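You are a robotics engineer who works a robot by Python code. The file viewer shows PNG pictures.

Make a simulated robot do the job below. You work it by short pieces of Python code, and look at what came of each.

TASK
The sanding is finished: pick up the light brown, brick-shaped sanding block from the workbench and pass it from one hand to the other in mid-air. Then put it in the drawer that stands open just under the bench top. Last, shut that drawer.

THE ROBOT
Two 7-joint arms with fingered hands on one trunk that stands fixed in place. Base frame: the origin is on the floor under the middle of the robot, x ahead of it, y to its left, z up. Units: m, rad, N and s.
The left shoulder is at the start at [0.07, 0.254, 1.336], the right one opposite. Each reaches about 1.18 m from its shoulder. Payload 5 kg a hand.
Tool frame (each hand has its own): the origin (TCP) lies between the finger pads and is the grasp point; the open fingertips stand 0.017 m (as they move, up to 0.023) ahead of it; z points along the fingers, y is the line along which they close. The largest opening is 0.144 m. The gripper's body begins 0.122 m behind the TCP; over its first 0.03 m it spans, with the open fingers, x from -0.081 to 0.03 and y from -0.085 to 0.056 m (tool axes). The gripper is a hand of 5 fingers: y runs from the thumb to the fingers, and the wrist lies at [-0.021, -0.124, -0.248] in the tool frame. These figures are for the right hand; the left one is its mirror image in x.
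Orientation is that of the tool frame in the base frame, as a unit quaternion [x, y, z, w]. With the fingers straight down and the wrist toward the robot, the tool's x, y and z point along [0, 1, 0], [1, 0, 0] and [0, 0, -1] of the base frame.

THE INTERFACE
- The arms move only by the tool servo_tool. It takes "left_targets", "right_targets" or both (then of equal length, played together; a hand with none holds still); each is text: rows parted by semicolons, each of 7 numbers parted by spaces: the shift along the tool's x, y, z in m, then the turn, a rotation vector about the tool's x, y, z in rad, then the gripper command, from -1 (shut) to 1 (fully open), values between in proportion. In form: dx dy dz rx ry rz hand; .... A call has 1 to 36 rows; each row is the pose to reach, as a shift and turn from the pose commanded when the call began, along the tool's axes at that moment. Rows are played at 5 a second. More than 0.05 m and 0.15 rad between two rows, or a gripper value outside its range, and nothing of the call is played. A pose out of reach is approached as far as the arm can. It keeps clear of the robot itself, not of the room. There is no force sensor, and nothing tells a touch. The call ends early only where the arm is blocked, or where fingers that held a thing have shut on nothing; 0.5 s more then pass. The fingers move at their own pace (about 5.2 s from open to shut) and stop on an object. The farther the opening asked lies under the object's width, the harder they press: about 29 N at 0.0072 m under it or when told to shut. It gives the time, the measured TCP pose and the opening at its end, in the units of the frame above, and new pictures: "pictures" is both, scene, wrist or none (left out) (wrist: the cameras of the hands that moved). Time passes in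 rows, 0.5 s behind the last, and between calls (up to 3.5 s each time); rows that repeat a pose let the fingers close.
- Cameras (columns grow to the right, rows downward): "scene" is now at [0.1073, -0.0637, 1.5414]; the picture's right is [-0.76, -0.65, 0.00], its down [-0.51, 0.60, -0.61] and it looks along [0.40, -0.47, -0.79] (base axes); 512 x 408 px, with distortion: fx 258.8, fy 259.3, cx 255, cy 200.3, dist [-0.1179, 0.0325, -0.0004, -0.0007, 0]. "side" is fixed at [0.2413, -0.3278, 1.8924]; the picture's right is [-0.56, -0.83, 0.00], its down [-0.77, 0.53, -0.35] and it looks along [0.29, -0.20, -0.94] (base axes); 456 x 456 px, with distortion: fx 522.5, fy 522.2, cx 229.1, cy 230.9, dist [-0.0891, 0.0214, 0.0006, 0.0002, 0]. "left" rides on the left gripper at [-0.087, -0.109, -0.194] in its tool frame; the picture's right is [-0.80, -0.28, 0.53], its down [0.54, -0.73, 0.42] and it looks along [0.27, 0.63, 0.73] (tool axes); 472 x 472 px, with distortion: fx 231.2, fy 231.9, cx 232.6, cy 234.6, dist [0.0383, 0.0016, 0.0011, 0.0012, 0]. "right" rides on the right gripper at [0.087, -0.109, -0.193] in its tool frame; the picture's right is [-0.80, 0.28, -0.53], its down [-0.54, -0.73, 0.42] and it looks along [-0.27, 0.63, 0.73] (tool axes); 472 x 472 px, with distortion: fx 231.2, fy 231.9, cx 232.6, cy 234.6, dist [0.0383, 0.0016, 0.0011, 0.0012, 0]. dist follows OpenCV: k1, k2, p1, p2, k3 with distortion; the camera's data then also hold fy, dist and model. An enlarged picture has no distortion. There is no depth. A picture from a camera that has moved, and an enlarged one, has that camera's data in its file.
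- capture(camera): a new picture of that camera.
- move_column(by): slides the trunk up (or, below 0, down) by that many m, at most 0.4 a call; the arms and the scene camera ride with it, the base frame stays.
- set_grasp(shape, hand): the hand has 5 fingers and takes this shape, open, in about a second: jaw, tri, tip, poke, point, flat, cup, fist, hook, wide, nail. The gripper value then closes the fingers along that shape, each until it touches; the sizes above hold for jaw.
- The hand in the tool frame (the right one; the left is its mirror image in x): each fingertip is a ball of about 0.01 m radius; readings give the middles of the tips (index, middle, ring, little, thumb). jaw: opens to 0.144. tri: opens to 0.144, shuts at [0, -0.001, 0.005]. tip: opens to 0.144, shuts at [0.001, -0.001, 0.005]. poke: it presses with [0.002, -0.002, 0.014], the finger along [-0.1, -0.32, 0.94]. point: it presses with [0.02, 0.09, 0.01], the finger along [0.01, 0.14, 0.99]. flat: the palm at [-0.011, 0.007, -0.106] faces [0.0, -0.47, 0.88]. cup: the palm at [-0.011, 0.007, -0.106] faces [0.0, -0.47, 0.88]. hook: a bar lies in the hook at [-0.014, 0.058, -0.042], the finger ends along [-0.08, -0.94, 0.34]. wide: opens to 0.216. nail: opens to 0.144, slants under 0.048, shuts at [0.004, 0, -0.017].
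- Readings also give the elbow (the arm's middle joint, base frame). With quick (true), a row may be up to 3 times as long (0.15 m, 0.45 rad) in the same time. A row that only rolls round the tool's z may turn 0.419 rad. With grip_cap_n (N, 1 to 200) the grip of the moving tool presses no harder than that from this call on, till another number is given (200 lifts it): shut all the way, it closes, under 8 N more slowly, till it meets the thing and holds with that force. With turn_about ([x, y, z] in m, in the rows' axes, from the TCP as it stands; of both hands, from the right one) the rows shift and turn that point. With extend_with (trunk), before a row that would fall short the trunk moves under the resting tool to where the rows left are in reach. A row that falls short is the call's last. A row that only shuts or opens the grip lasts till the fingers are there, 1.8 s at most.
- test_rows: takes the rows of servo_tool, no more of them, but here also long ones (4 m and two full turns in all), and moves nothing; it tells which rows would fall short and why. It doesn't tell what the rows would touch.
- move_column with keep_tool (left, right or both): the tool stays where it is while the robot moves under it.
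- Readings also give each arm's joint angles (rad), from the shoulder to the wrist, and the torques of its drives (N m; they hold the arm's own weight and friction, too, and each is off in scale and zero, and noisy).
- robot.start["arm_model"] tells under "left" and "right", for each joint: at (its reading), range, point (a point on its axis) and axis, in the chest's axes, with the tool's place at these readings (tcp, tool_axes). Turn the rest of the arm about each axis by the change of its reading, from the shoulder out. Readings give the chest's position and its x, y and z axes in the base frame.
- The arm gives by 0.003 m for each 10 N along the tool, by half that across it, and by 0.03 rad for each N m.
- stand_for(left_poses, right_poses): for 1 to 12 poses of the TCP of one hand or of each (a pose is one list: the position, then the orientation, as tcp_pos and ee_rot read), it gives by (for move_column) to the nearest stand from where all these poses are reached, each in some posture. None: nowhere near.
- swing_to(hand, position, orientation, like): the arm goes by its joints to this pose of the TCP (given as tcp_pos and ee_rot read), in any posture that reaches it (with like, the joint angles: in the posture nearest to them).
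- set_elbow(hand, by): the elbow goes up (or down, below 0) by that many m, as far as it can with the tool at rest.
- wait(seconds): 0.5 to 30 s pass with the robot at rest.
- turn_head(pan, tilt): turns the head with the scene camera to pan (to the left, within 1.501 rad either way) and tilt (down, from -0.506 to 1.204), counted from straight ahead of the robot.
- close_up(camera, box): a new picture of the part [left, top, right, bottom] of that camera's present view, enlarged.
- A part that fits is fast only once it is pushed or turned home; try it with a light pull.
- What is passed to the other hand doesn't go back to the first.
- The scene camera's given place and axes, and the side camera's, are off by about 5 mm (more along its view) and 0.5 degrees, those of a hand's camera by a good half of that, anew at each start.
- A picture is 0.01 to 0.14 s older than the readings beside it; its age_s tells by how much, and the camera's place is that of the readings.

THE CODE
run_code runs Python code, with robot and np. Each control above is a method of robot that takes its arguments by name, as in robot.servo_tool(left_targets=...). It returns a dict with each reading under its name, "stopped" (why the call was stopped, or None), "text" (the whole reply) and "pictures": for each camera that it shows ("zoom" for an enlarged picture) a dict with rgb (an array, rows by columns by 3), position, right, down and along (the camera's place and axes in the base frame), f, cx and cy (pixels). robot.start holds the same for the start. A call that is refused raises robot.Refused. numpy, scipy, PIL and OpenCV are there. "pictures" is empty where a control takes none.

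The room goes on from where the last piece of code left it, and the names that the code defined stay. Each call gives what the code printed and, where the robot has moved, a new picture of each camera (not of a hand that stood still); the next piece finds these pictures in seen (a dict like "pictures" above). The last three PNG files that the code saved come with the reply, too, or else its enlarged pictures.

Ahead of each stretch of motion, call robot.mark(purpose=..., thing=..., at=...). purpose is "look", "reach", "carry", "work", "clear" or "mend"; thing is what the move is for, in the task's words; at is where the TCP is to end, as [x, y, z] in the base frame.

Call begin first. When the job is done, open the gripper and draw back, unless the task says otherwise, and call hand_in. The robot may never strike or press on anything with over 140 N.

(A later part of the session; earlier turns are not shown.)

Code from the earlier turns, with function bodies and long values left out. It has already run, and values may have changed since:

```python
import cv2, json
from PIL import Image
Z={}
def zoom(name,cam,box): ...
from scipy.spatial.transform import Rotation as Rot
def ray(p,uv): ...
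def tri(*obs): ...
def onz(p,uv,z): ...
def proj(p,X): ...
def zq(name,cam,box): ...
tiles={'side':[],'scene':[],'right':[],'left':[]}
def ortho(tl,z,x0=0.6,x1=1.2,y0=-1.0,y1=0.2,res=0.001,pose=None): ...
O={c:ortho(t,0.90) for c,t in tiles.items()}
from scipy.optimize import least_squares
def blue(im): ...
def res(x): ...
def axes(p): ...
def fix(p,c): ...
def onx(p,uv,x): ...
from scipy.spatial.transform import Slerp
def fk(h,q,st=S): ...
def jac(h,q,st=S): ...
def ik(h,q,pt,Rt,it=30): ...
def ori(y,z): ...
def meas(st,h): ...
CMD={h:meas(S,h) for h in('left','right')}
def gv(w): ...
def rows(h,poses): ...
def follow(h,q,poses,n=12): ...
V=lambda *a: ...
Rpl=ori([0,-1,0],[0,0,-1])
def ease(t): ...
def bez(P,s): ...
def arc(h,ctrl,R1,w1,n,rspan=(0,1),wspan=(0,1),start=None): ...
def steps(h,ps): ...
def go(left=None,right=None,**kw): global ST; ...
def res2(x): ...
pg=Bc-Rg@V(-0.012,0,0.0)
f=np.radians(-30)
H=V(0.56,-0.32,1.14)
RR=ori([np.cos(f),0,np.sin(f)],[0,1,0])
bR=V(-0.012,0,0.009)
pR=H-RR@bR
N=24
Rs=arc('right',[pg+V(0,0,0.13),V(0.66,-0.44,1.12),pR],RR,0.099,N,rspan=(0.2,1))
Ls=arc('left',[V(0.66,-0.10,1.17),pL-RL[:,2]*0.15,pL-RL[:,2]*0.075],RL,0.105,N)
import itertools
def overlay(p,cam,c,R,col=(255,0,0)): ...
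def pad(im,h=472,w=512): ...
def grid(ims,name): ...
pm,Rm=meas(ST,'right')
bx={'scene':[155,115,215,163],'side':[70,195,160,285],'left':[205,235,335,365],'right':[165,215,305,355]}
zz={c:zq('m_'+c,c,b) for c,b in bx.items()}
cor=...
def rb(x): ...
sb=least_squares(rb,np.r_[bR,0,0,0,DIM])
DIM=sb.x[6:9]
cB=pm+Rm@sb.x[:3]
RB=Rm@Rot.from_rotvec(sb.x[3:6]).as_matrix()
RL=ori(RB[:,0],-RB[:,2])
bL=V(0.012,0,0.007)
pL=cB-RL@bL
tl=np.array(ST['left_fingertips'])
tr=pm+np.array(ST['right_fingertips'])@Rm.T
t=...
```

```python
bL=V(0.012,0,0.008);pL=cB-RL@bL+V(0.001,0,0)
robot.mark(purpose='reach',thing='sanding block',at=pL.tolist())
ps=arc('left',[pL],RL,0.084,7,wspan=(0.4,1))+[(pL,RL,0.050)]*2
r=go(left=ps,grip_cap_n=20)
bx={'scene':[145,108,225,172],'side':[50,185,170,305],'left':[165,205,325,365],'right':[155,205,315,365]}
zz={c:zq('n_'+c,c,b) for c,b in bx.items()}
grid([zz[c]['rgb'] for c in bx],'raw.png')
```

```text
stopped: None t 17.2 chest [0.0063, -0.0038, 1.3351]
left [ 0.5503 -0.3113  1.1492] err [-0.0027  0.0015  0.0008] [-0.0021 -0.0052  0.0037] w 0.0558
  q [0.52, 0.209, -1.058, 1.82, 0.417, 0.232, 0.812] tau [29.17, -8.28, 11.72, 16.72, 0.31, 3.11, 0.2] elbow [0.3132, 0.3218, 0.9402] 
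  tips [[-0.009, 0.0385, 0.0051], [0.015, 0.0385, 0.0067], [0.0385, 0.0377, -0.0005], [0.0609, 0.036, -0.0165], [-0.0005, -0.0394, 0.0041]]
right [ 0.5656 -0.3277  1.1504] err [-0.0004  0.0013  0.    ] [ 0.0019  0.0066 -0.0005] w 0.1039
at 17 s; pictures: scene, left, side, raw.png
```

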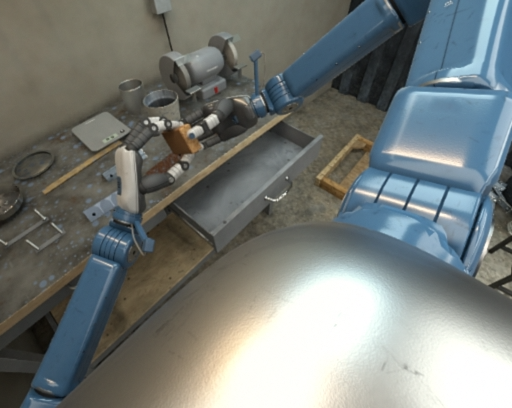

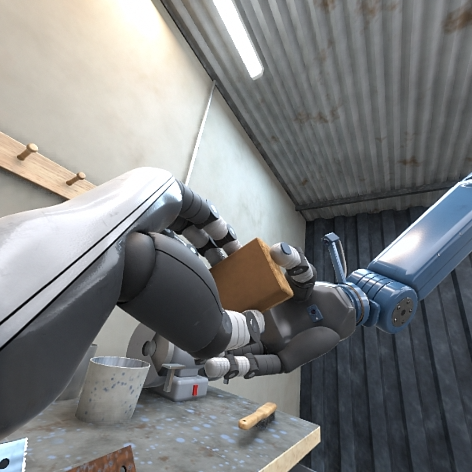

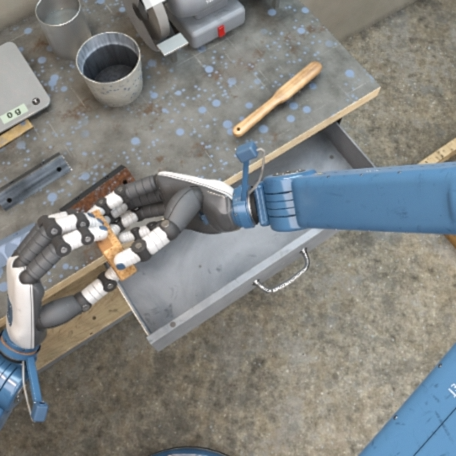

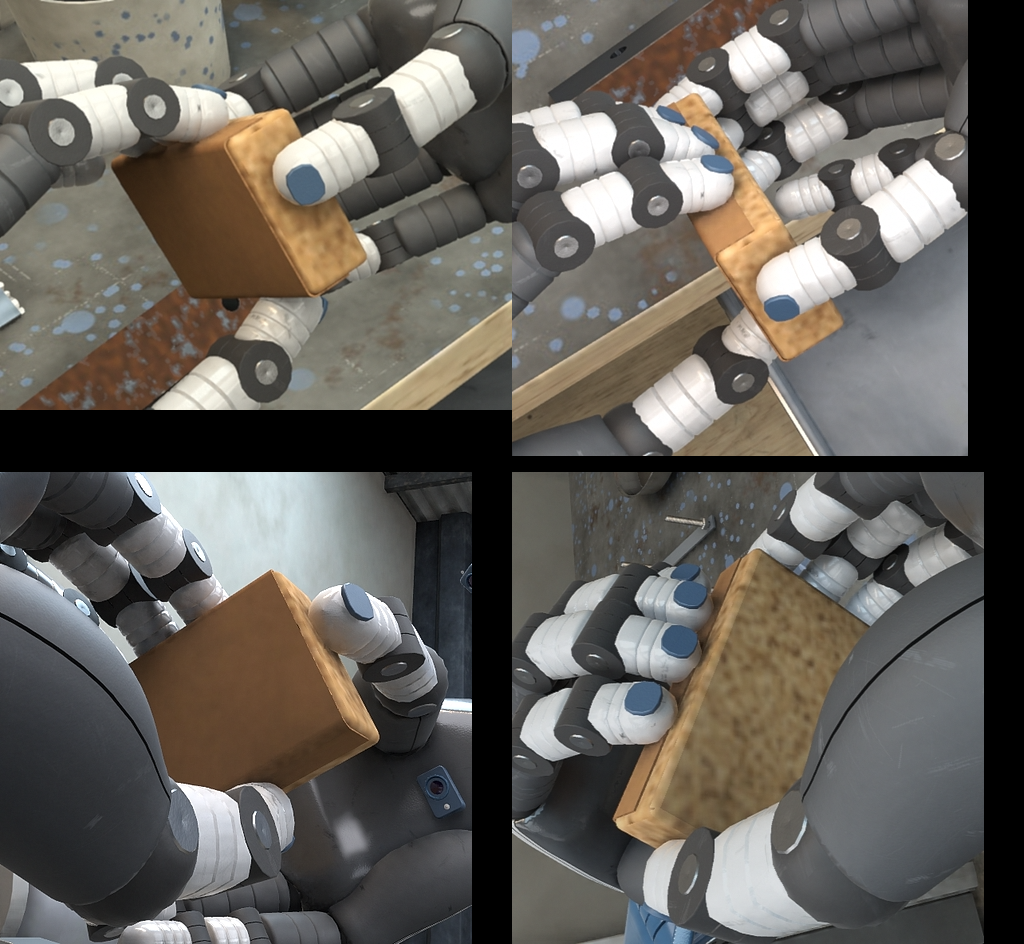

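```python
pm,Rm=meas(ST,'left');bL=Rm.T@(cB-pm);RbL=Rm.T@RB;print('block in left',bL)
a=np.radians(20);Rpush=ori([0,-1,0],[np.cos(a),0,-np.sin(a)])
Rw=Slerp([0,1],Rot.from_matrix([RR,Rpush]))(0.5).as_matrix();pw=V(0.43,-0.66,1.04)
ppl=V(0.544,-0.45,0.768);pab=V(0.544,-0.45,0.90)
N=26
Rs=arc('right',[pR+V(0,-0.2,0),V(0.48,-0.62,1.11),pw],Rw,0.05,20,rspan=(0.2,1),wspan=(0.3,1),start=(pR,RR,0.134));Rs+=[Rs[-1]]*(N-20)
Ls=[(*CMD['left'],0.05)]*4+arc('left',[V(0.548,-0.40,1.13),pab+V(0,0,0.12),pab],Rpl,0.05,N-4,rspan=(0,0.85))
print(steps('right',Rs),steps('left',Ls),[round(float(np.linalg.norm(a[0]-b[0])),3) for a,b in zip(Rs,Ls)])
t=robot.test_rows(right_targets=rows('right',Rs),left_targets=rows('left',Ls));print(t['text'])
print(robot.test_rows(left_targets=rows('left',Ls+[(ppl,Rpl,0.05)]),right_targets=rows('right',Rs+[Rs[-1]]))['text'])
if 'every row is in reach' in t['text']:
    robot.mark(purpose='clear',thing='sanding block',at=pw.tolist())
    r=go(right=[(pR,RR,0.134)])
    if r['left_width']>0.053:
        robot.mark(purpose='carry',thing='sanding block',at=ppl.tolist())
        r=go(left=Ls,right=Rs)
```

```text
block in left [0.0138 0.0001 0.0095]
(np.float64(0.030604183659031805), 0.07360179979448707) (np.float64(0.021271889597730305), 0.12997919190373555) [0.024, 0.035, 0.053, 0.076, 0.101, 0.125, 0.148, 0.168, 0.186, 0.201, 0.213, 0.223, 0.231, 0.237, 0.241, 0.245, 0.247, 0.25, 0.252, 0.255, 0.259, 0.264, 0.269, 0.273, 0.276, 0.277]
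every row is in reach
left fingertips at the last pose, as now bent (base frame): [[0.534, -0.488, 0.896], [0.558, -0.488, 0.895], [0.582, -0.488, 0.901], [0.604, -0.486, 0.918], [0.543, -0.41, 0.897]]
right fingertips at the last pose, as now bent (base frame): [[0.476, -0.699, 1.027], [0.466, -0.699, 1.004], [0.452, -0.702, 0.986], [0.431, -0.713, 0.972], [0.393, -0.612, 1.061]]
every row is in reach
left fingertips at the last pose, as now bent (base frame): [[0.534, -0.488, 0.764], [0.558, -0.488, 0.763], [0.582, -0.488, 0.769], [0.604, -0.486, 0.786], [0.543, -0.41, 0.765]]
right fingertips at the last pose, as now bent (base frame): [[0.476, -0.699, 1.027], [0.466, -0.699, 1.004], [0.452, -0.702, 0.986], [0.431, -0.713, 0.972], [0.393, -0.612, 1.061]]
stopped: None t 18.9 chest [0.0063, -0.0038, 1.3351]
left [ 0.5503 -0.3111  1.1491] err [-0.0027  0.0017  0.0007] [-0.0018 -0.0039  0.0051] w 0.0554
right [ 0.5656 -0.3278  1.1504] err [-0.0004  0.0012  0.    ] [0.0017 0.0035 0.0026] w 0.1353
  q [-0.337, 2.051, -0.367, 2.101, 0.827, 0.681, 2.552] tau [19.93, 27.71, 16.37, -0.92, 0.95, 2.4, -0.17] elbow [0.1695, -0.6744, 1.518] 
  tips [[0.0091, 0.0771, 0.0057], [-0.0163, 0.0771, 0.0055], [-0.0387, 0.0777, 0.001], [-0.0599, 0.073, -0.0235], [0.0002, -0.0781, 0.0047]]
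stopped: None t 27.2 chest [0.0049, -0.0058, 1.3361]
left [ 0.5449 -0.4499  0.8981] err [ 0.0009  0.0001 -0.0019] [-0.     0.     0.004] w 0.0549
  q [1.6, -0.339, -2.053, 1.225, -1.288, 0.473, 3.028] tau [38.98, 1.09, 18.15, -4.17, 0.29, -1.84, 0.24] elbow [0.4994, 0.0676, 1.3324] 
  tips [[-0.0096, 0.0377, 0.0048], [0.016, 0.0379, 0.0063], [0.0385, 0.0377, -0.0005], [0.0613, 0.0351, -0.0161], [-0.0005, -0.0394, 0.0041]]
right [ 0.4291 -0.6588  1.0416] err [-0.0009  0.0012  0.0016] [ 0.0012  0.0003 -0.0002] w 0.0497
  q [0.176, 2.101, -1.414, 2.026, 1.405, 0.85, 1.82] tau [4.61, 38.22, 10.61, -2.62, 0.35, 2.79, -0.07] elbow [0.0386, -0.6748, 1.5418] 
  tips [[0.0089, 0.0355, 0.0052], [-0.0145, 0.0361, 0.0058], [-0.0386, 0.0361, -0.0003], [-0.061, 0.0388, -0.0184], [0.0003, -0.0362, 0.0036]]
at 27 s; pictures: scene, right, left, side
```

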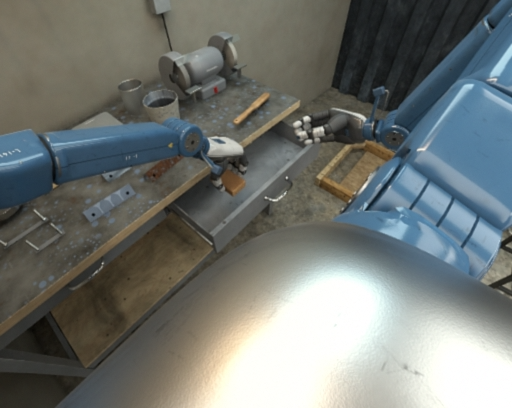

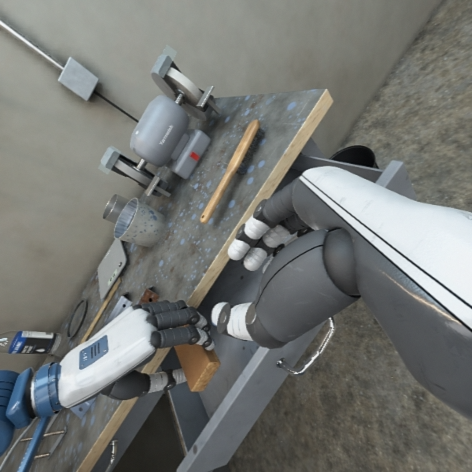

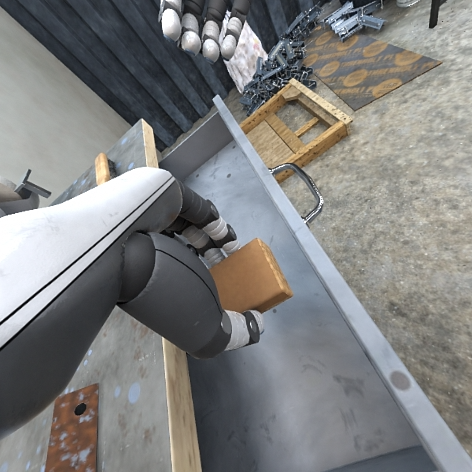

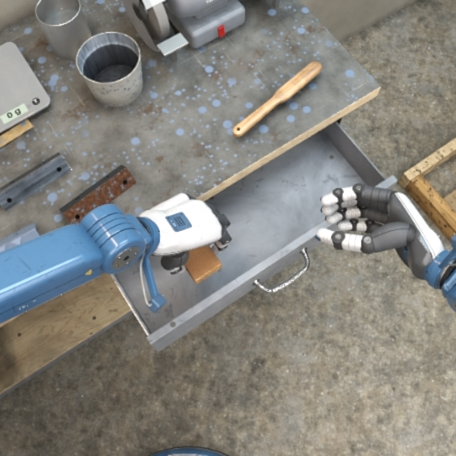

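```python
pm,Rm=meas(ST,'left')
ps=arc('left',[ppl],Rpl,0.05,9)
print(robot.test_rows(left_targets=rows('left',ps))['text'])
print(robot.test_rows(left_targets=rows('left',ps+[(pab+V(0,0,0.03),Rpl,.08),(V(0.55,-0.28,1.06),Rpl,.08)]))['text'])
follow('left',ST['left_joint angles'],[(ppl,Rpl,0)])
bx={'scene':[195,135,275,199],'side':[140,190,240,290],'left':[165,205,325,365],'right':[140,295,250,405]}
zz={c:zq('o_'+c,c,b) for c,b in bx.items()}
grid([overlay(zz[c],c,pm+Rm@bL,Rm@RbL) for c in bx],'ov.png')
F={k:fix(p,k.split('_')[1]) for k,p in Z.items() if '_' in k}
dot=tri((F['e_side'],(323,305)),(F['e_scene'],(416,205)))[0];print('dot',dot, 'fl',tri((F['e_side'],(435,67)),(F['e_scene'],(456,82))))
tl=[zq('t','left',[x,y,x+170,y+170]) for x in (150,300) for y in (60,180,300)]
kw=dict(x0=0.42,x1=0.78,y0=-0.95,y1=-0.25,res=0.0007)
OO=[ortho(tiles['side'],0.744,pose=fix(tiles['side'][0],'side'),**kw),ortho(tiles['scene'],0.744,pose=fix(tiles['scene'][0],'scene'),**kw),ortho(tl,0.744,pose=fix(tl[0],'left'),**kw)]
Image.fromarray(np.vstack(OO)).save('fl.png')
pl=fix(seen['left'],'left');print(proj(pl,dot),onz(pl,(400,380),dot[2]),onz(pl,(172,470),0.899),onz(pl,(142,119),0.899))
```

```text
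every row is in reach
left fingertips at the last pose, as now bent (base frame): [[0.534, -0.487, 0.764], [0.559, -0.488, 0.763], [0.582, -0.488, 0.769], [0.604, -0.485, 0.786], [0.543, -0.41, 0.765]]
every row is in reach
left fingertips at the last pose, as now bent (base frame): [[0.539, -0.316, 1.056], [0.564, -0.317, 1.055], [0.587, -0.317, 1.061], [0.609, -0.314, 1.078], [0.548, -0.239, 1.057]]
left [ 0.544 -0.45   0.768] q [ 1.32 -0.38 -2.09  0.99 -1.34  0.46  2.85] err 0.006 elbow [0.48 0.05 1.21] wrist [ 0.57 -0.32  1.02]
dot [ 0.4665 -0.3399  0.8543] fl (array([ 0.5677, -0.4628,  0.7452]), [0.0001, 0.0001])
[[391.8557 382.517 ]] [ 0.4607 -0.3397  0.8543] [ 0.6445 -0.3389  0.899 ] [ 0.6456 -1.0063  0.899 ]
at 27 s; pictures: scene, side, ov.png, fl.png
```

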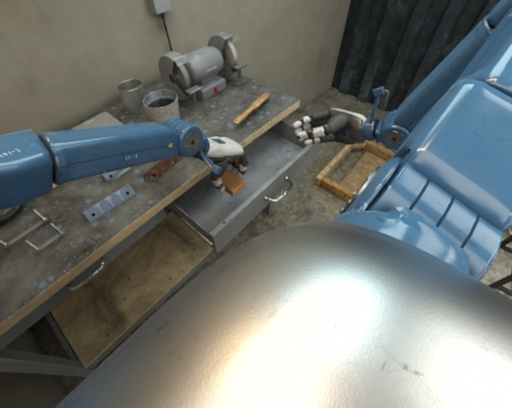

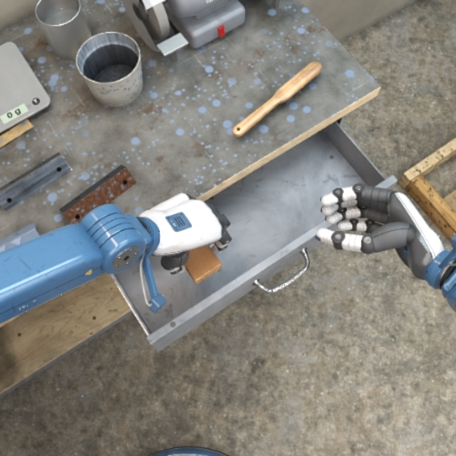

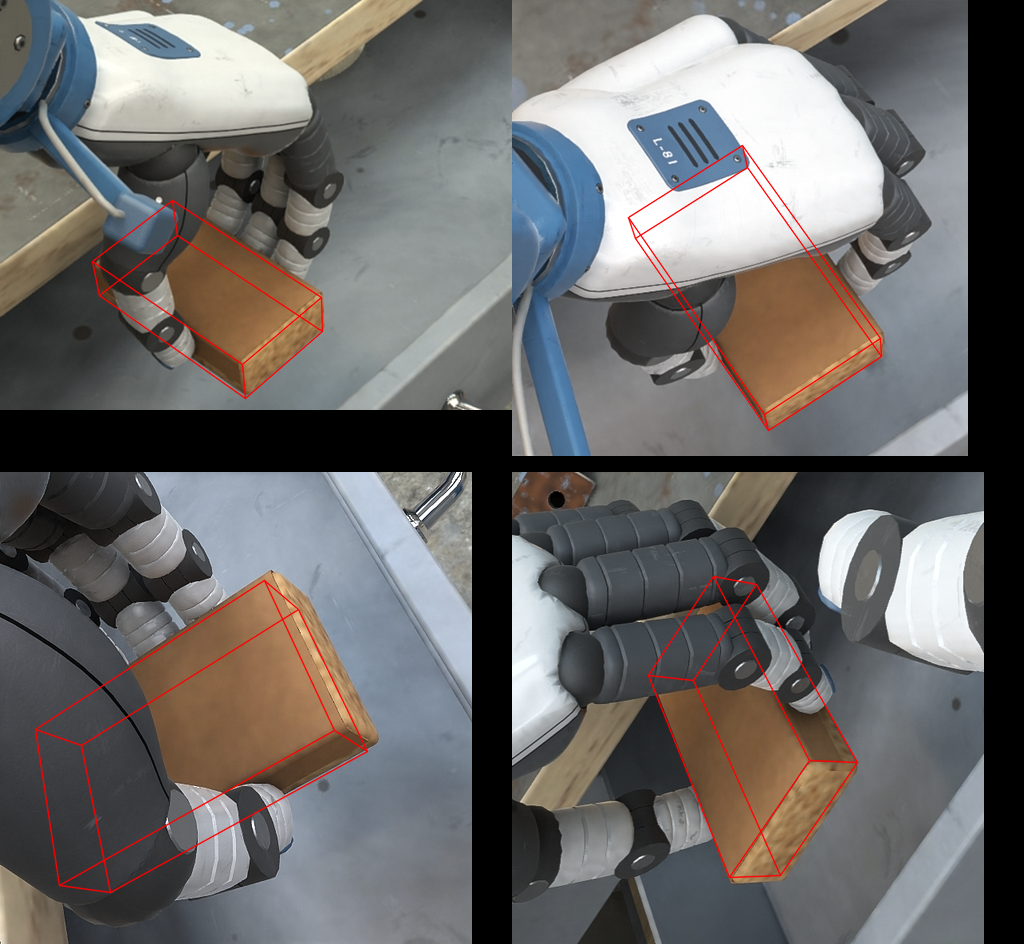

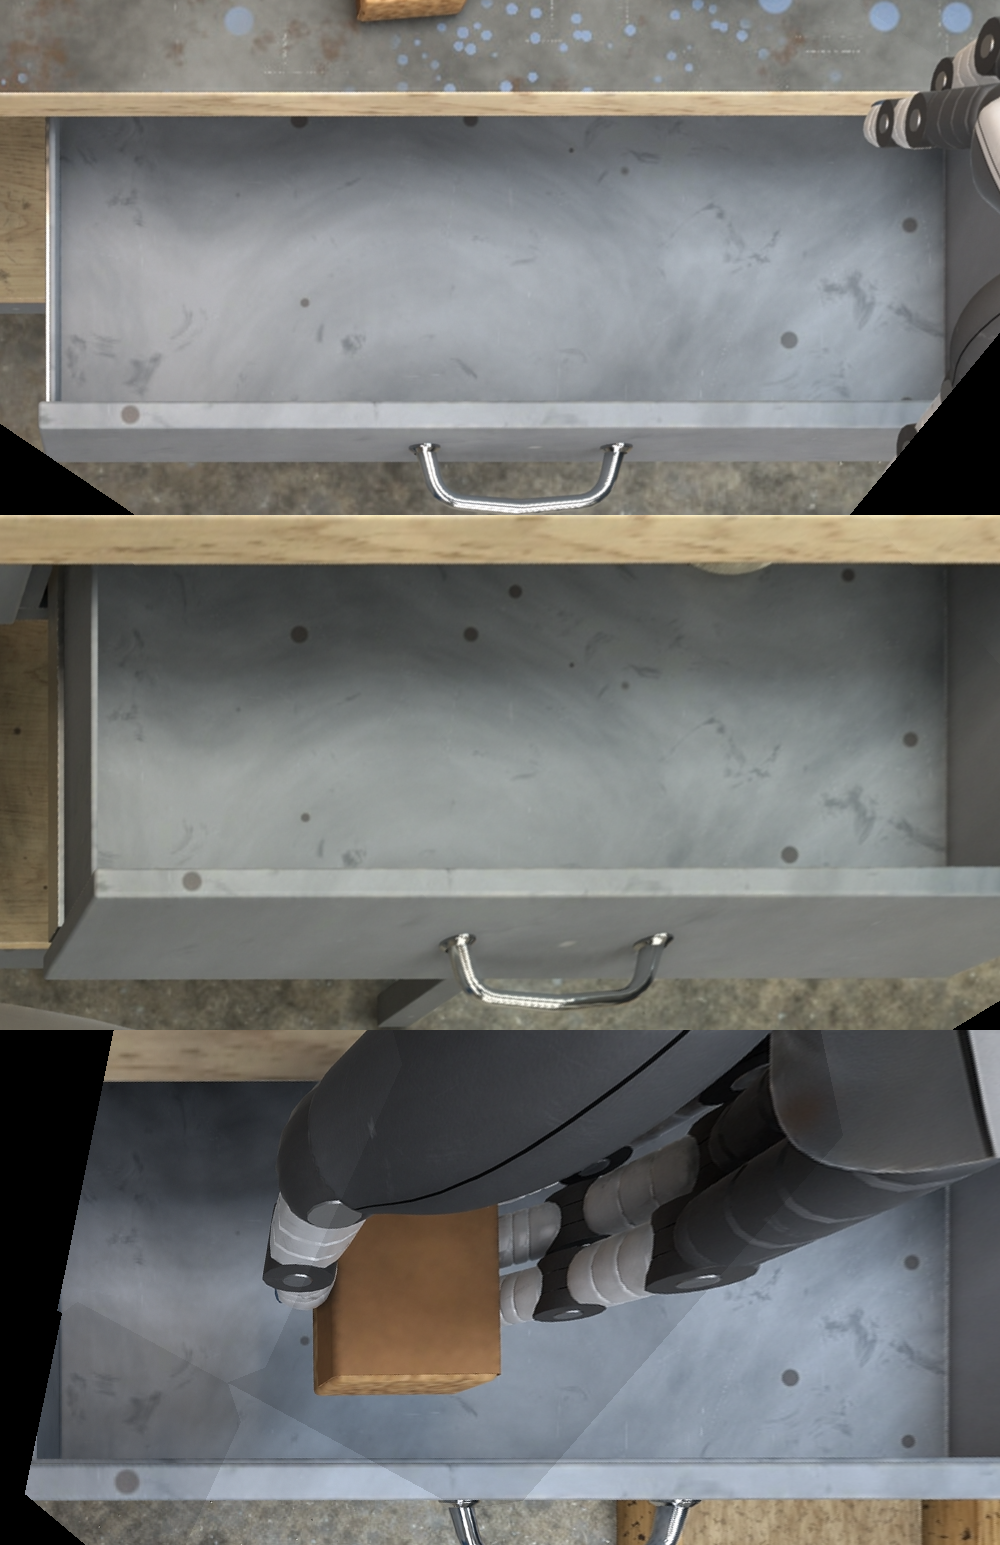

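```python
ppl=V(0.542,-0.448,0.768)
r=go(left=arc('left',[ppl],Rpl,0.05,10))
bx={'scene':[195,155,275,219],'side':[140,200,240,300],'left':[165,205,325,365],'right':[170,305,280,415]}
zz={c:zq('p_'+c,c,b) for c,b in bx.items()}
grid([zz[c]['rgb'] for c in bx],'raw.png')
```

```text
stopped: None t 29.5 chest [0.0051, -0.0061, 1.3365]
left [ 0.5403 -0.4471  0.7709] err [-0.0017  0.0009  0.0029] [ 0.002 -0.002  0.004] w 0.0549
  q [1.126, -0.291, -1.758, 1.042, -1.78, 0.681, 2.911] tau [34.94, -10.44, 15.0, 5.62, 0.47, -1.26, 0.25] elbow [0.4655, 0.0837, 1.1413] 
  tips [[-0.0096, 0.0377, 0.0048], [0.016, 0.0379, 0.0063], [0.0385, 0.0377, -0.0005], [0.0613, 0.0351, -0.0161], [-0.0005, -0.0394, 0.0041]]
right [ 0.4288 -0.6586  1.0418] err [-0.0012  0.0014  0.0018] [ 0.0012  0.0003 -0.0002] w 0.0497
at 30 s; pictures: scene, left, side, raw.png
```

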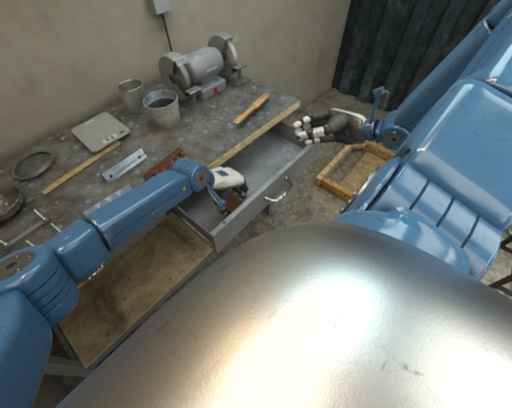

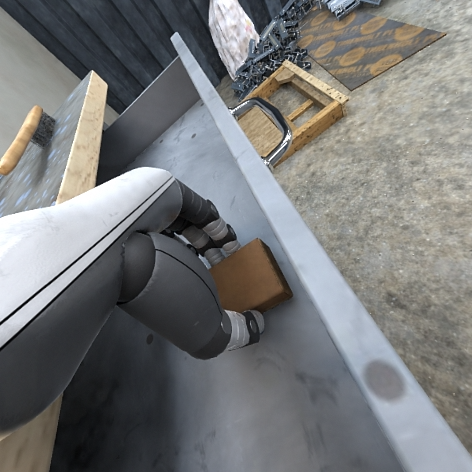

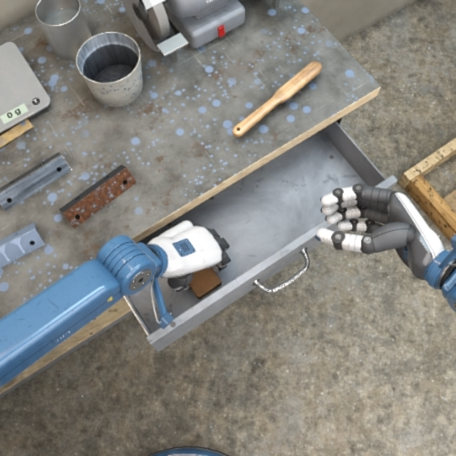

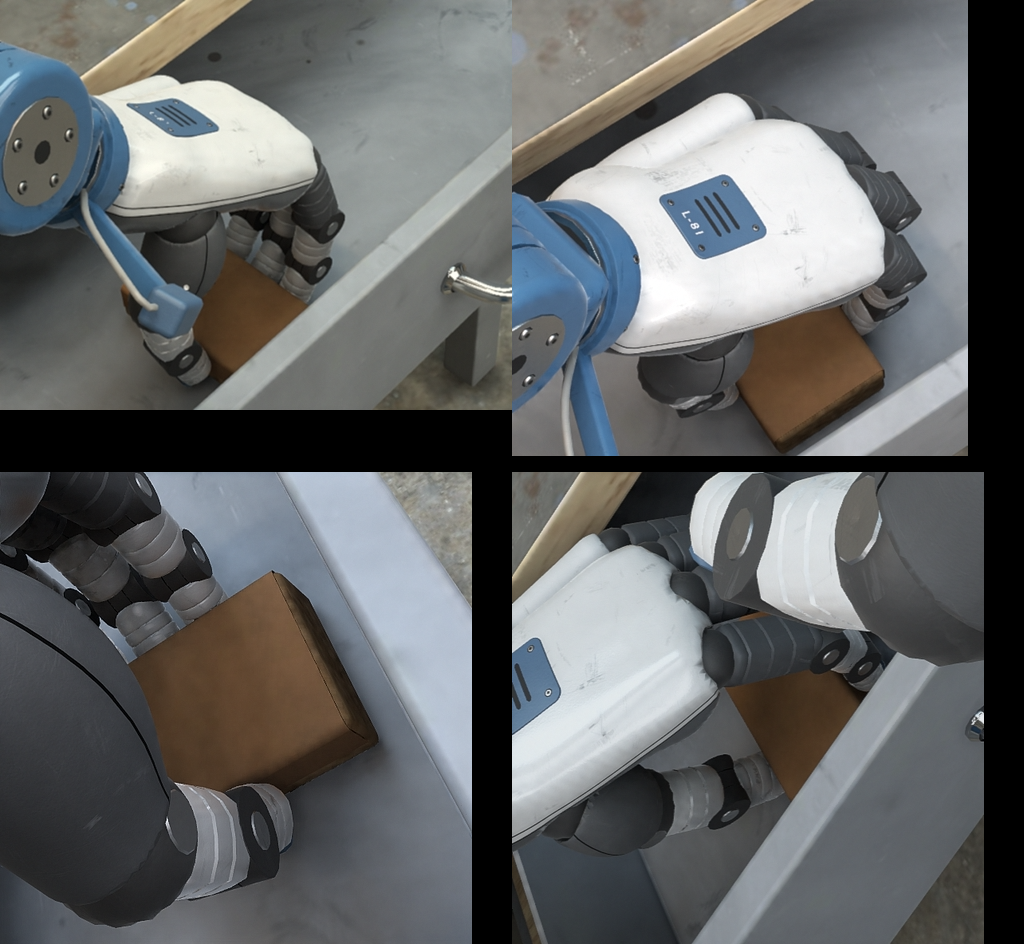

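```python
pdn=ppl-V(0,0,0.0035)
r=go(left=[(pdn,Rpl,0.05)])
pout=V(0.54,-0.35,1.03);ps0=V(0.41,-0.74,0.79)
robot.mark(purpose='clear',thing='sanding block',at=pout.tolist())
r=go(left=[(pdn,Rpl,0.085)])
N=16
Ls=arc('left',[pdn+V(0,0,0.15),pdn+V(0,0,0.25),pout],Rpl,0.144,N,wspan=(0.2,1))
Rs=arc('right',[V(0.39,-0.73,0.96),V(0.37,-0.74,0.80),ps0],Rpush,0.02,N,rspan=(0,0.7),wspan=(0,0.6))
print(steps('right',Rs),steps('left',Ls))
t=robot.test_rows(right_targets=rows('right',Rs+[(V(0.71,-0.74,0.79),Rpush,0.02)]),left_targets=rows('left',Ls+[Ls[-1]]));print(t['text'])
if 'every row is in reach' in t['text']:
    r=go(left=Ls,right=Rs)
```

```text
stopped: None t 30.1 chest [0.0037, -0.0052, 1.3357]
left [ 0.5413 -0.4479  0.77  ] err [-0.0007  0.0001  0.0055] [ 0.006 -0.002  0.004] w 0.0555
  q [1.105, -0.29, -1.726, 1.038, -1.812, 0.705, 2.902] tau [32.14, -10.49, 13.33, 4.79, 0.3, -0.79, 0.2] elbow [0.4593, 0.0882, 1.1353] 
  tips [[-0.0094, 0.0375, 0.0053], [0.016, 0.0379, 0.0063], [0.0385, 0.0377, -0.0005], [0.0613, 0.0351, -0.0161], [-0.0005, -0.0394, 0.0041]]
right [ 0.4287 -0.6586  1.042 ] err [-0.0013  0.0014  0.002 ] [ 0.0012  0.0003 -0.0002] w 0.0497
stopped: None t 31.7 chest [0.0047, -0.006, 1.3348]
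left [ 0.542  -0.4485  0.7651] err [ 0.     -0.0005  0.0006] [0.002 0.002 0.004] w 0.0835
  q [1.098, -0.288, -1.728, 1.035, -1.808, 0.696, 2.894] tau [36.38, -12.46, 16.44, 6.95, 0.53, -1.77, 0.29] elbow [0.4599, 0.0871, 1.1315] 
  tips [[-0.0092, 0.0515, 0.0051], [0.0152, 0.0519, 0.0056], [0.0388, 0.0538, 0.0003], [0.0606, 0.056, -0.0172], [-0.0001, -0.0541, 0.0043]]
right [ 0.429  -0.6589  1.0417] err [-0.001   0.0011  0.0017] [ 0.0012  0.0003 -0.0002] w 0.0497
(np.float64(0.031011893233362835), 0.1053813566883349) (np.float64(0.03046053422246313), 0.0)
every row is in reach
left fingertips at the last pose, as now bent (base frame): [[0.53, -0.401, 1.026], [0.555, -0.401, 1.025], [0.578, -0.402, 1.031], [0.6, -0.405, 1.048], [0.538, -0.295, 1.027]]
right fingertips at the last pose, as now bent (base frame): [[0.717, -0.774, 0.798], [0.71, -0.776, 0.775], [0.696, -0.776, 0.755], [0.672, -0.779, 0.74], [0.713, -0.703, 0.79]]
stopped: None t 35.4 chest [0.005, -0.0043, 1.3363]
left [ 0.5381 -0.3516  1.0317] err [-0.0019 -0.0016  0.0017] [0.    0.002 0.004] w 0.1367
  q [1.025, -0.117, -1.115, 1.593, -2.091, 1.381, 3.019] tau [36.41, -10.8, 16.17, 11.13, 0.61, -1.78, 0.27] elbow [0.4705, 0.17, 1.1094] 
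  tips [[-0.0086, 0.0819, 0.0037], [0.0154, 0.0811, 0.0052], [0.0389, 0.082, 0.0004], [0.0611, 0.0788, -0.0259], [0.0006, -0.0835, 0.0034]]
right [ 0.4103 -0.7395  0.7907] err [0.0003 0.0005 0.0007] [-0.0021 -0.0009 -0.0039] w 0.0194
  q [0.278, 1.499, -1.653, 1.833, 2.375, 1.386, 0.972] tau [5.7, 37.59, 8.45, 2.3, -1.1, 2.79, -0.16] elbow [0.0876, -0.7202, 1.2683] 
  tips [[0.009, 0.0195, 0.0063], [-0.0163, 0.0202, 0.005], [-0.0388, 0.0209, -0.0002], [-0.0609, 0.0245, -0.0179], [0.0005, -0.0211, 0.005]]
at 35 s; pictures: scene, right, left, side
```

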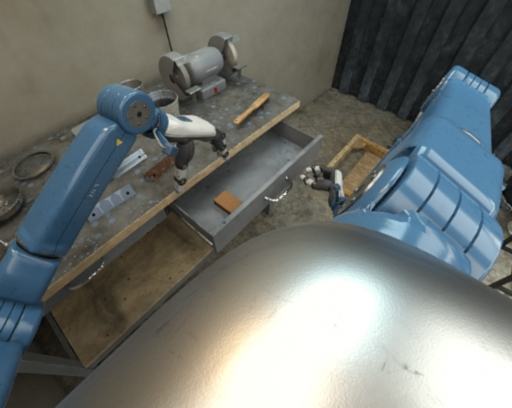

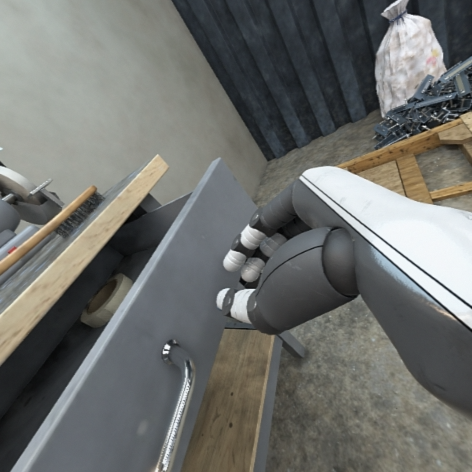

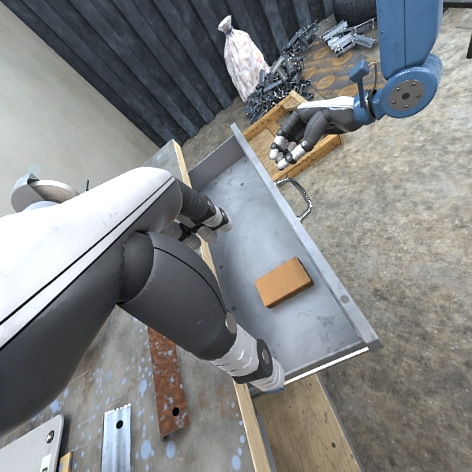

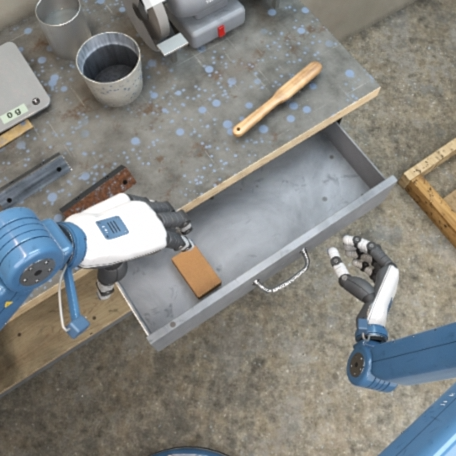

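```python
fb=tri((F['e_side'],(262,419)),(F['e_scene'],(366,399)))[0];ft=tri((F['e_side'],(232,388)),(F['e_scene'],(343,291)))[0];print(fb,ft)
print(onz(F['e_scene'],(366,399),fb[2]),onz(F['e_scene'],(49,168),fb[2]),onz(F['e_scene'],(0,208),fb[2]),onz(F['e_scene'],(511,265),fb[2]))
kw=dict(x0=0.38,x1=0.80,y0=-0.8,y1=0.2,res=0.001)
Image.fromarray(np.vstack([ortho(tiles['scene'],z,pose=fix(tiles['scene'][0],'scene'),**kw) for z in (fb[2],0.7995)])).save('dr.png')
zoom('q_right','right',[0,140,260,400]);zoom('q_scene','scene',[140,190,200,238]);
```

```text
[ 0.4595 -0.2817  0.7352] [ 0.4578 -0.2824  0.8539]
[ 0.4603 -0.2812  0.7352] [ 0.7114 -0.2615  0.7352] [ 0.7101 -0.2252  0.7352] [ 0.4581 -0.3941  0.7352]
q_right (472, 472, 3) {'position': array([ 0.2578, -0.6293,  0.9379]), 'right': array([-0.7741, -0.2831, -0.5663]), 'down': array([ 0.2151,  0.7238, -0.6557]), 'along': array([ 0.5954, -0.6293, -0.4993]), 'f': 427.8, 'cx': 418.6, 'cy': 173.4, 'age_s': 0.046}
q_scene (410, 512, 3) {'position': array([ 0.1059, -0.0653,  1.5422]), 'right': array([-0.7608, -0.649 ,  0.0001]), 'down': array([-0.514 ,  0.6024, -0.6107]), 'along': array([ 0.3963, -0.4646, -0.7919]), 'f': 2114.7, 'cx': 963.5, 'cy': 89.9, 'age_s': 0.03}
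at 35 s; pictures: dr.png, q_right.png, q_scene.png
```

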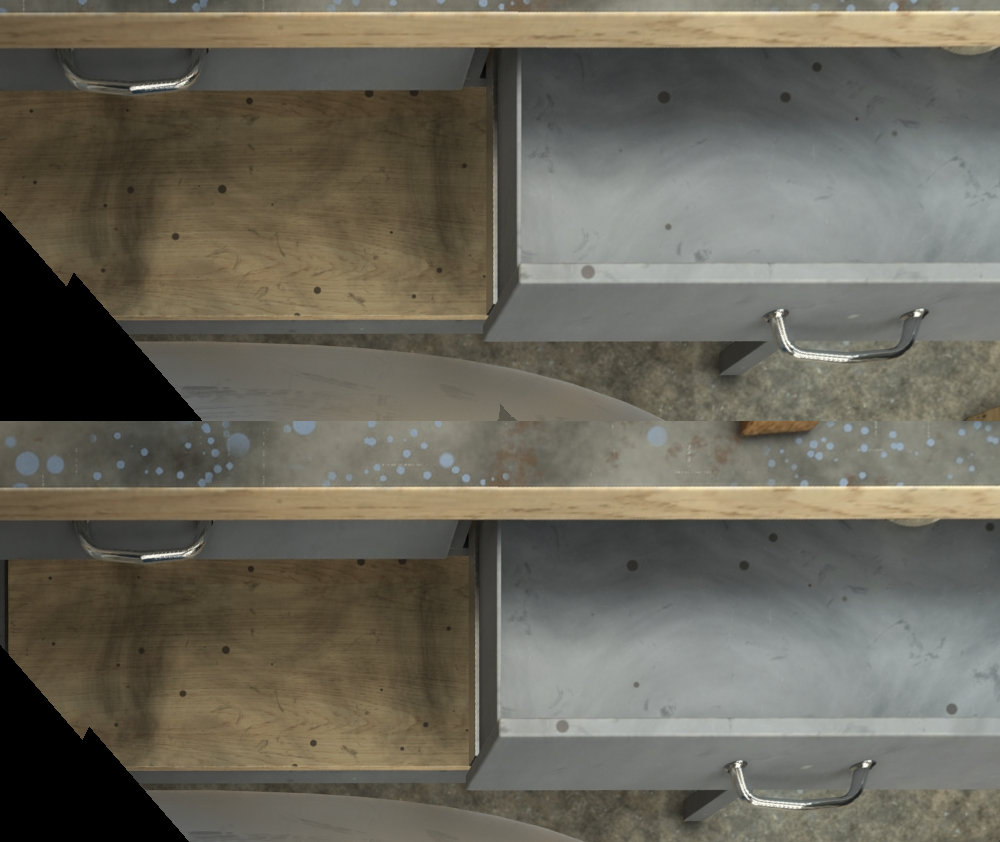

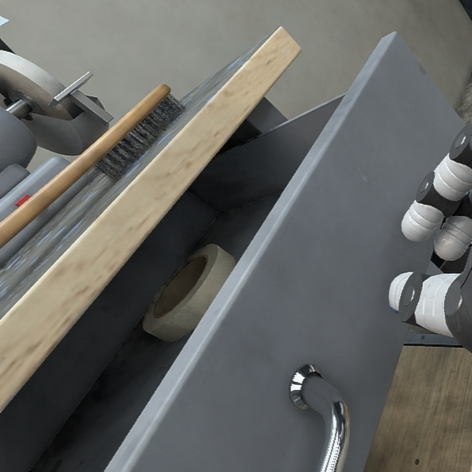

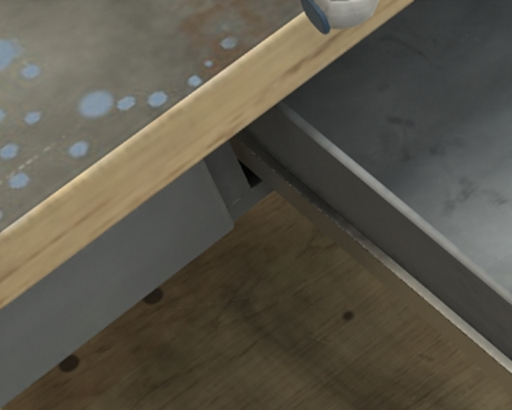

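```python
pe=V(0.691,-0.74,0.79)
robot.mark(purpose='work',thing='drawer',at=pe.tolist())
r=go(right=arc('right',[pe],Rpush,0.02,24))
def drawer_view(name='dr.png'):
    ts=[zq('t','scene',[x,y,x+70,y+56]) for x,y in((60,245),(100,220),(140,190),(180,165),(215,140),(250,115))]
    kw=dict(x0=0.64,x1=0.80,y0=-0.95,y1=0.2,res=0.0008)
    o=ortho(ts,fb[2],pose=fix(ts[0],'scene'),**kw);Image.fromarray(o).save(name);return o
o=drawer_view()
zoom('r_right','right',[100,130,360,390]);zoom('r_scene','scene',[140,185,200,233]);
```

```text
stopped: None t 40.7 chest [0.0054, -0.0056, 1.3349]
left [ 0.5386 -0.3506  1.0318] err [-0.0014 -0.0006  0.0018] [0.002 0.    0.004] w 0.1387
right [ 0.6834 -0.7425  0.7909] err [-0.0076 -0.0025  0.0009] [-0.0048 -0.0037 -0.0107] w 0.0194
  q [0.562, 1.257, -1.436, 1.518, 2.618, 1.044, 0.597] tau [26.38, 25.14, 20.79, 3.45, -3.5, 0.77, -0.25] elbow [0.1687, -0.6866, 1.1874] 
  tips [[0.0082, 0.0168, 0.0047], [-0.0163, 0.0202, 0.005], [-0.0388, 0.0209, -0.0002], [-0.0609, 0.0245, -0.0179], [0.0005, -0.0211, 0.005]]
r_right (472, 472, 3) {'position': array([ 0.5317, -0.6315,  0.9382]), 'right': array([-0.7754, -0.2761, -0.5678]), 'down': array([ 0.2241,  0.7204, -0.6563]), 'along': array([ 0.5903, -0.6362, -0.4967]), 'f': 425.0, 'cx': 241.0, 'cy': 191.4, 'age_s': 0.022}
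r_scene (410, 512, 3) {'position': array([ 0.1055, -0.0652,  1.541 ]), 'right': array([-0.7613, -0.6484,  0.0001]), 'down': array([-0.5134,  0.6027, -0.6109]), 'along': array([ 0.3961, -0.4651, -0.7917]), 'f': 2117.8, 'cx': 964.2, 'cy': 131.6, 'age_s': 0.038}
at 41 s; pictures: scene, right, side, dr.png, r_right.png, r_scene.png
```

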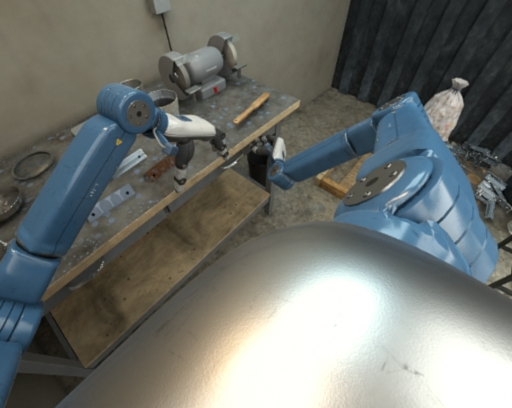

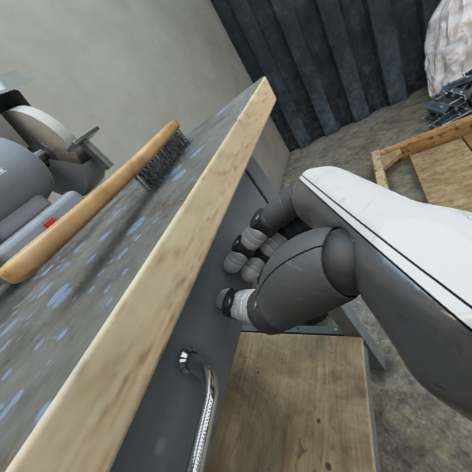

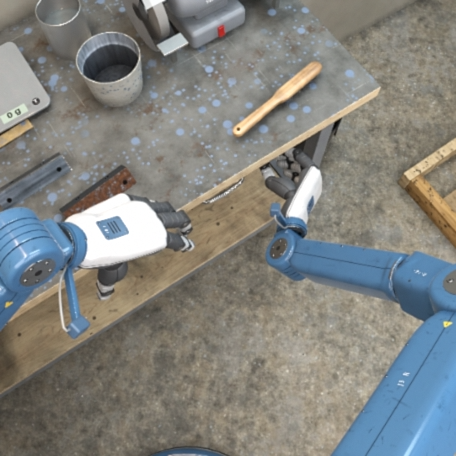

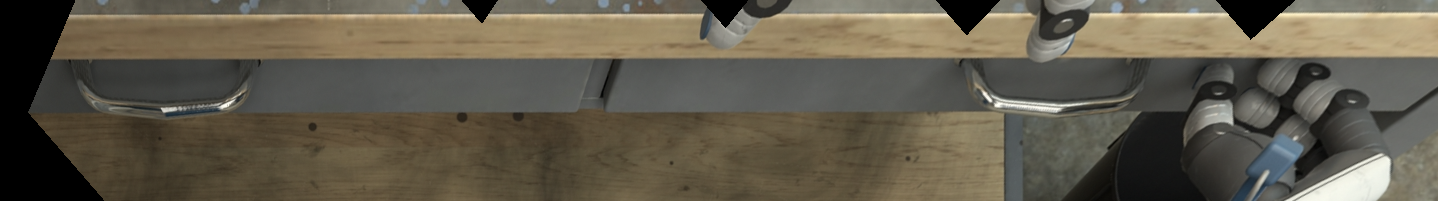

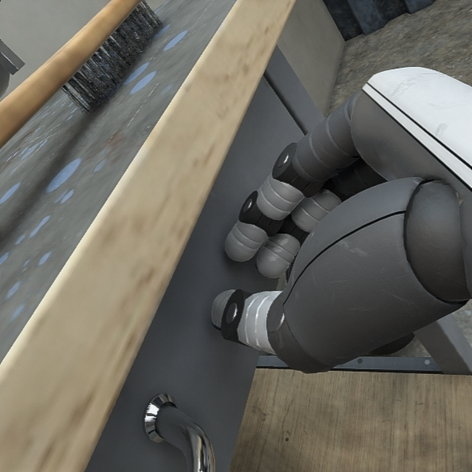

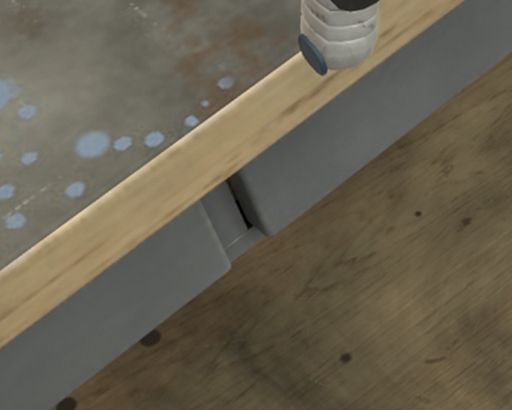

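```python
pb=V(0.49,-0.74,0.87)
robot.mark(purpose='clear',thing='drawer',at=pb.tolist())
r=go(right=arc('right',[V(0.56,-0.74,0.79),pb],Rpush,0.144,16,wspan=(0.15,0.8)))
o=drawer_view()
ts=[zq('t','scene',[x,y,x+100,y+80]) for x in (0,75,150,225) for y in (60,125,190,250)]
Image.fromarray(np.vstack([O['scene'],ortho(ts,0.9)])).save('cmp.png')
```

```text
stopped: None t 44.4 chest [0.0051, -0.0052, 1.3342]
left [ 0.5385 -0.351   1.031 ] err [-0.0015 -0.001   0.001 ] [0.002 0.002 0.004] w 0.1387
right [ 0.4901 -0.7396  0.8711] err [0.0001 0.0004 0.0011] [-0.0021 -0.0009 -0.0039] w 0.1292
  q [0.335, 1.614, -1.491, 1.957, 2.489, 1.255, 0.801] tau [8.48, 35.99, 12.19, 2.06, -1.62, 2.57, -0.1] elbow [0.0779, -0.7232, 1.3203] 
  tips [[0.0085, 0.075, 0.0064], [-0.0175, 0.0729, 0.0064], [-0.0394, 0.0749, 0.0009], [-0.0601, 0.0694, -0.0226], [-0.0016, -0.0759, 0.0041]]
at 45 s; pictures: scene, right, side, dr.png, cmp.png
```

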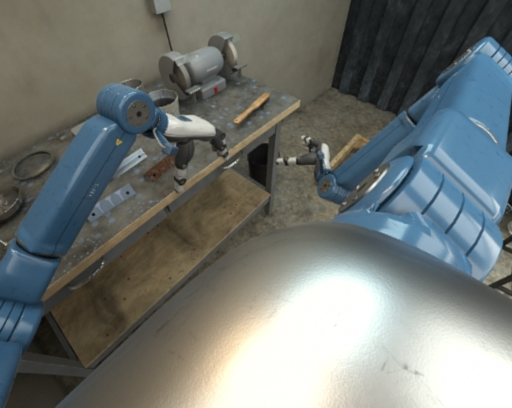

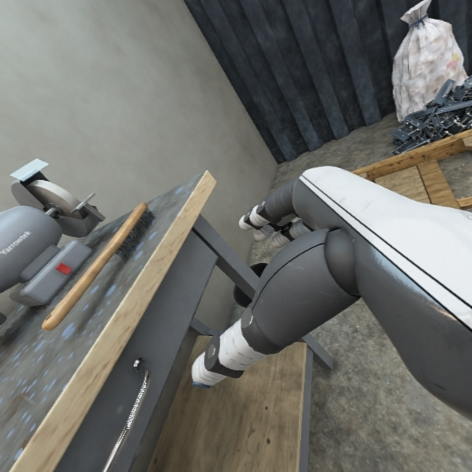

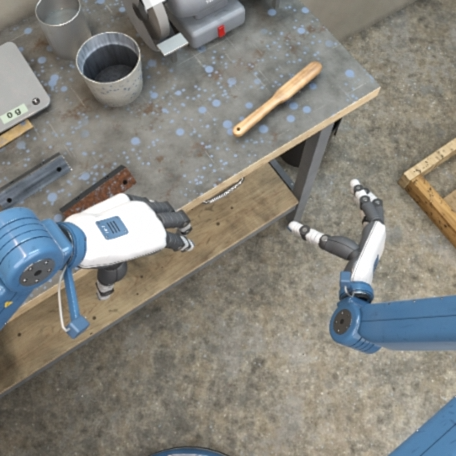

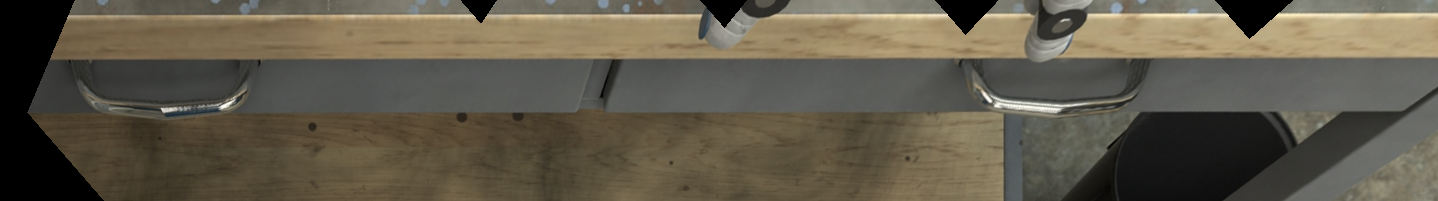

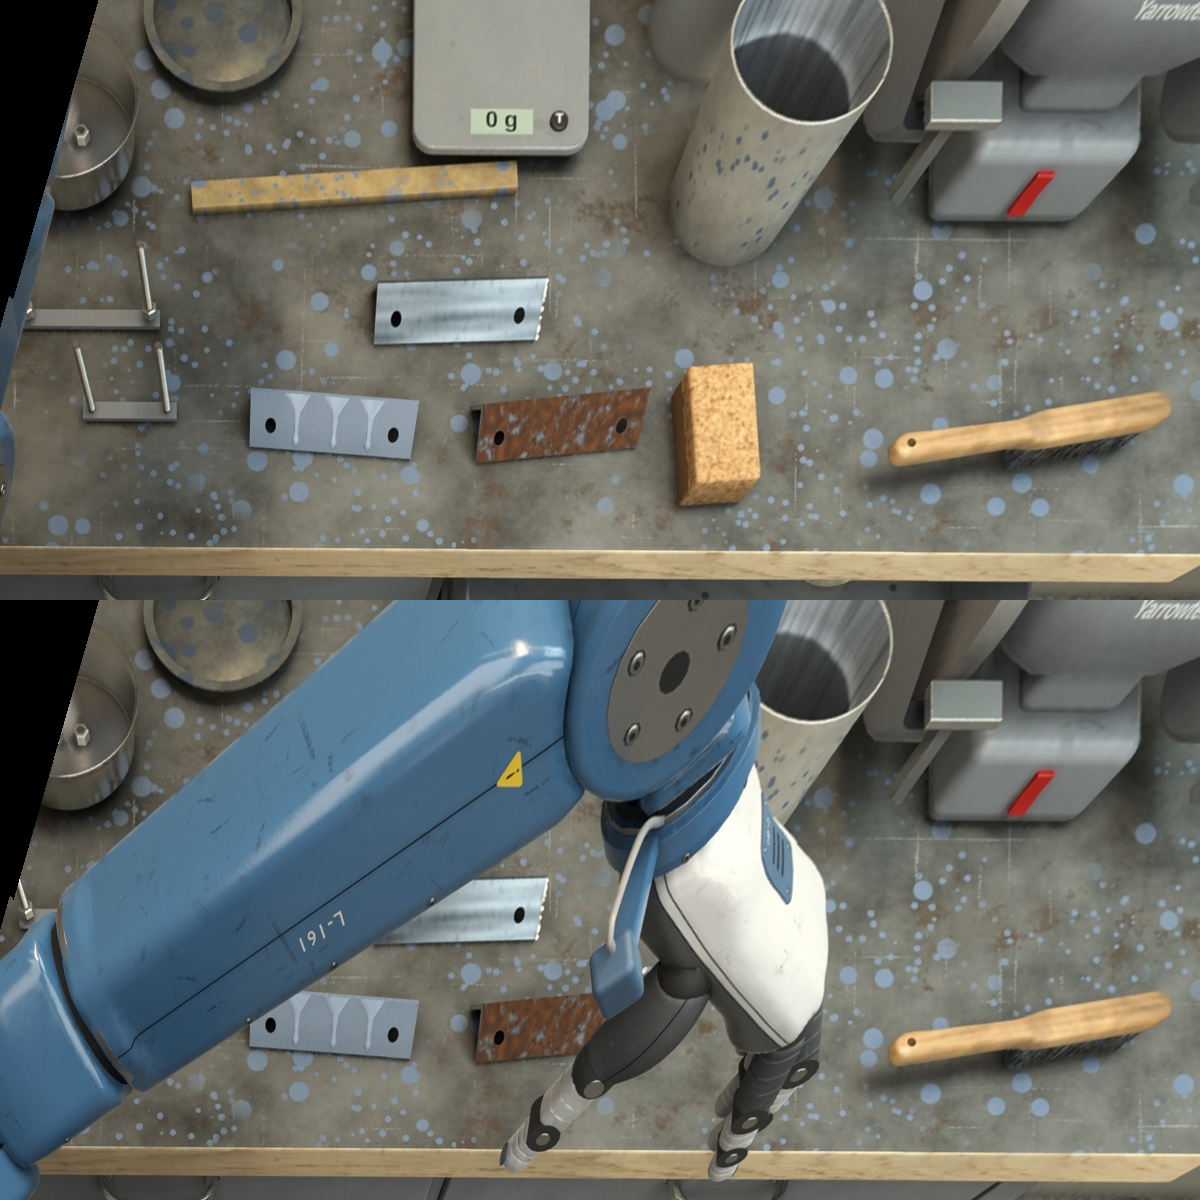

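Request:
hand_in()

```text
Handed in.
```

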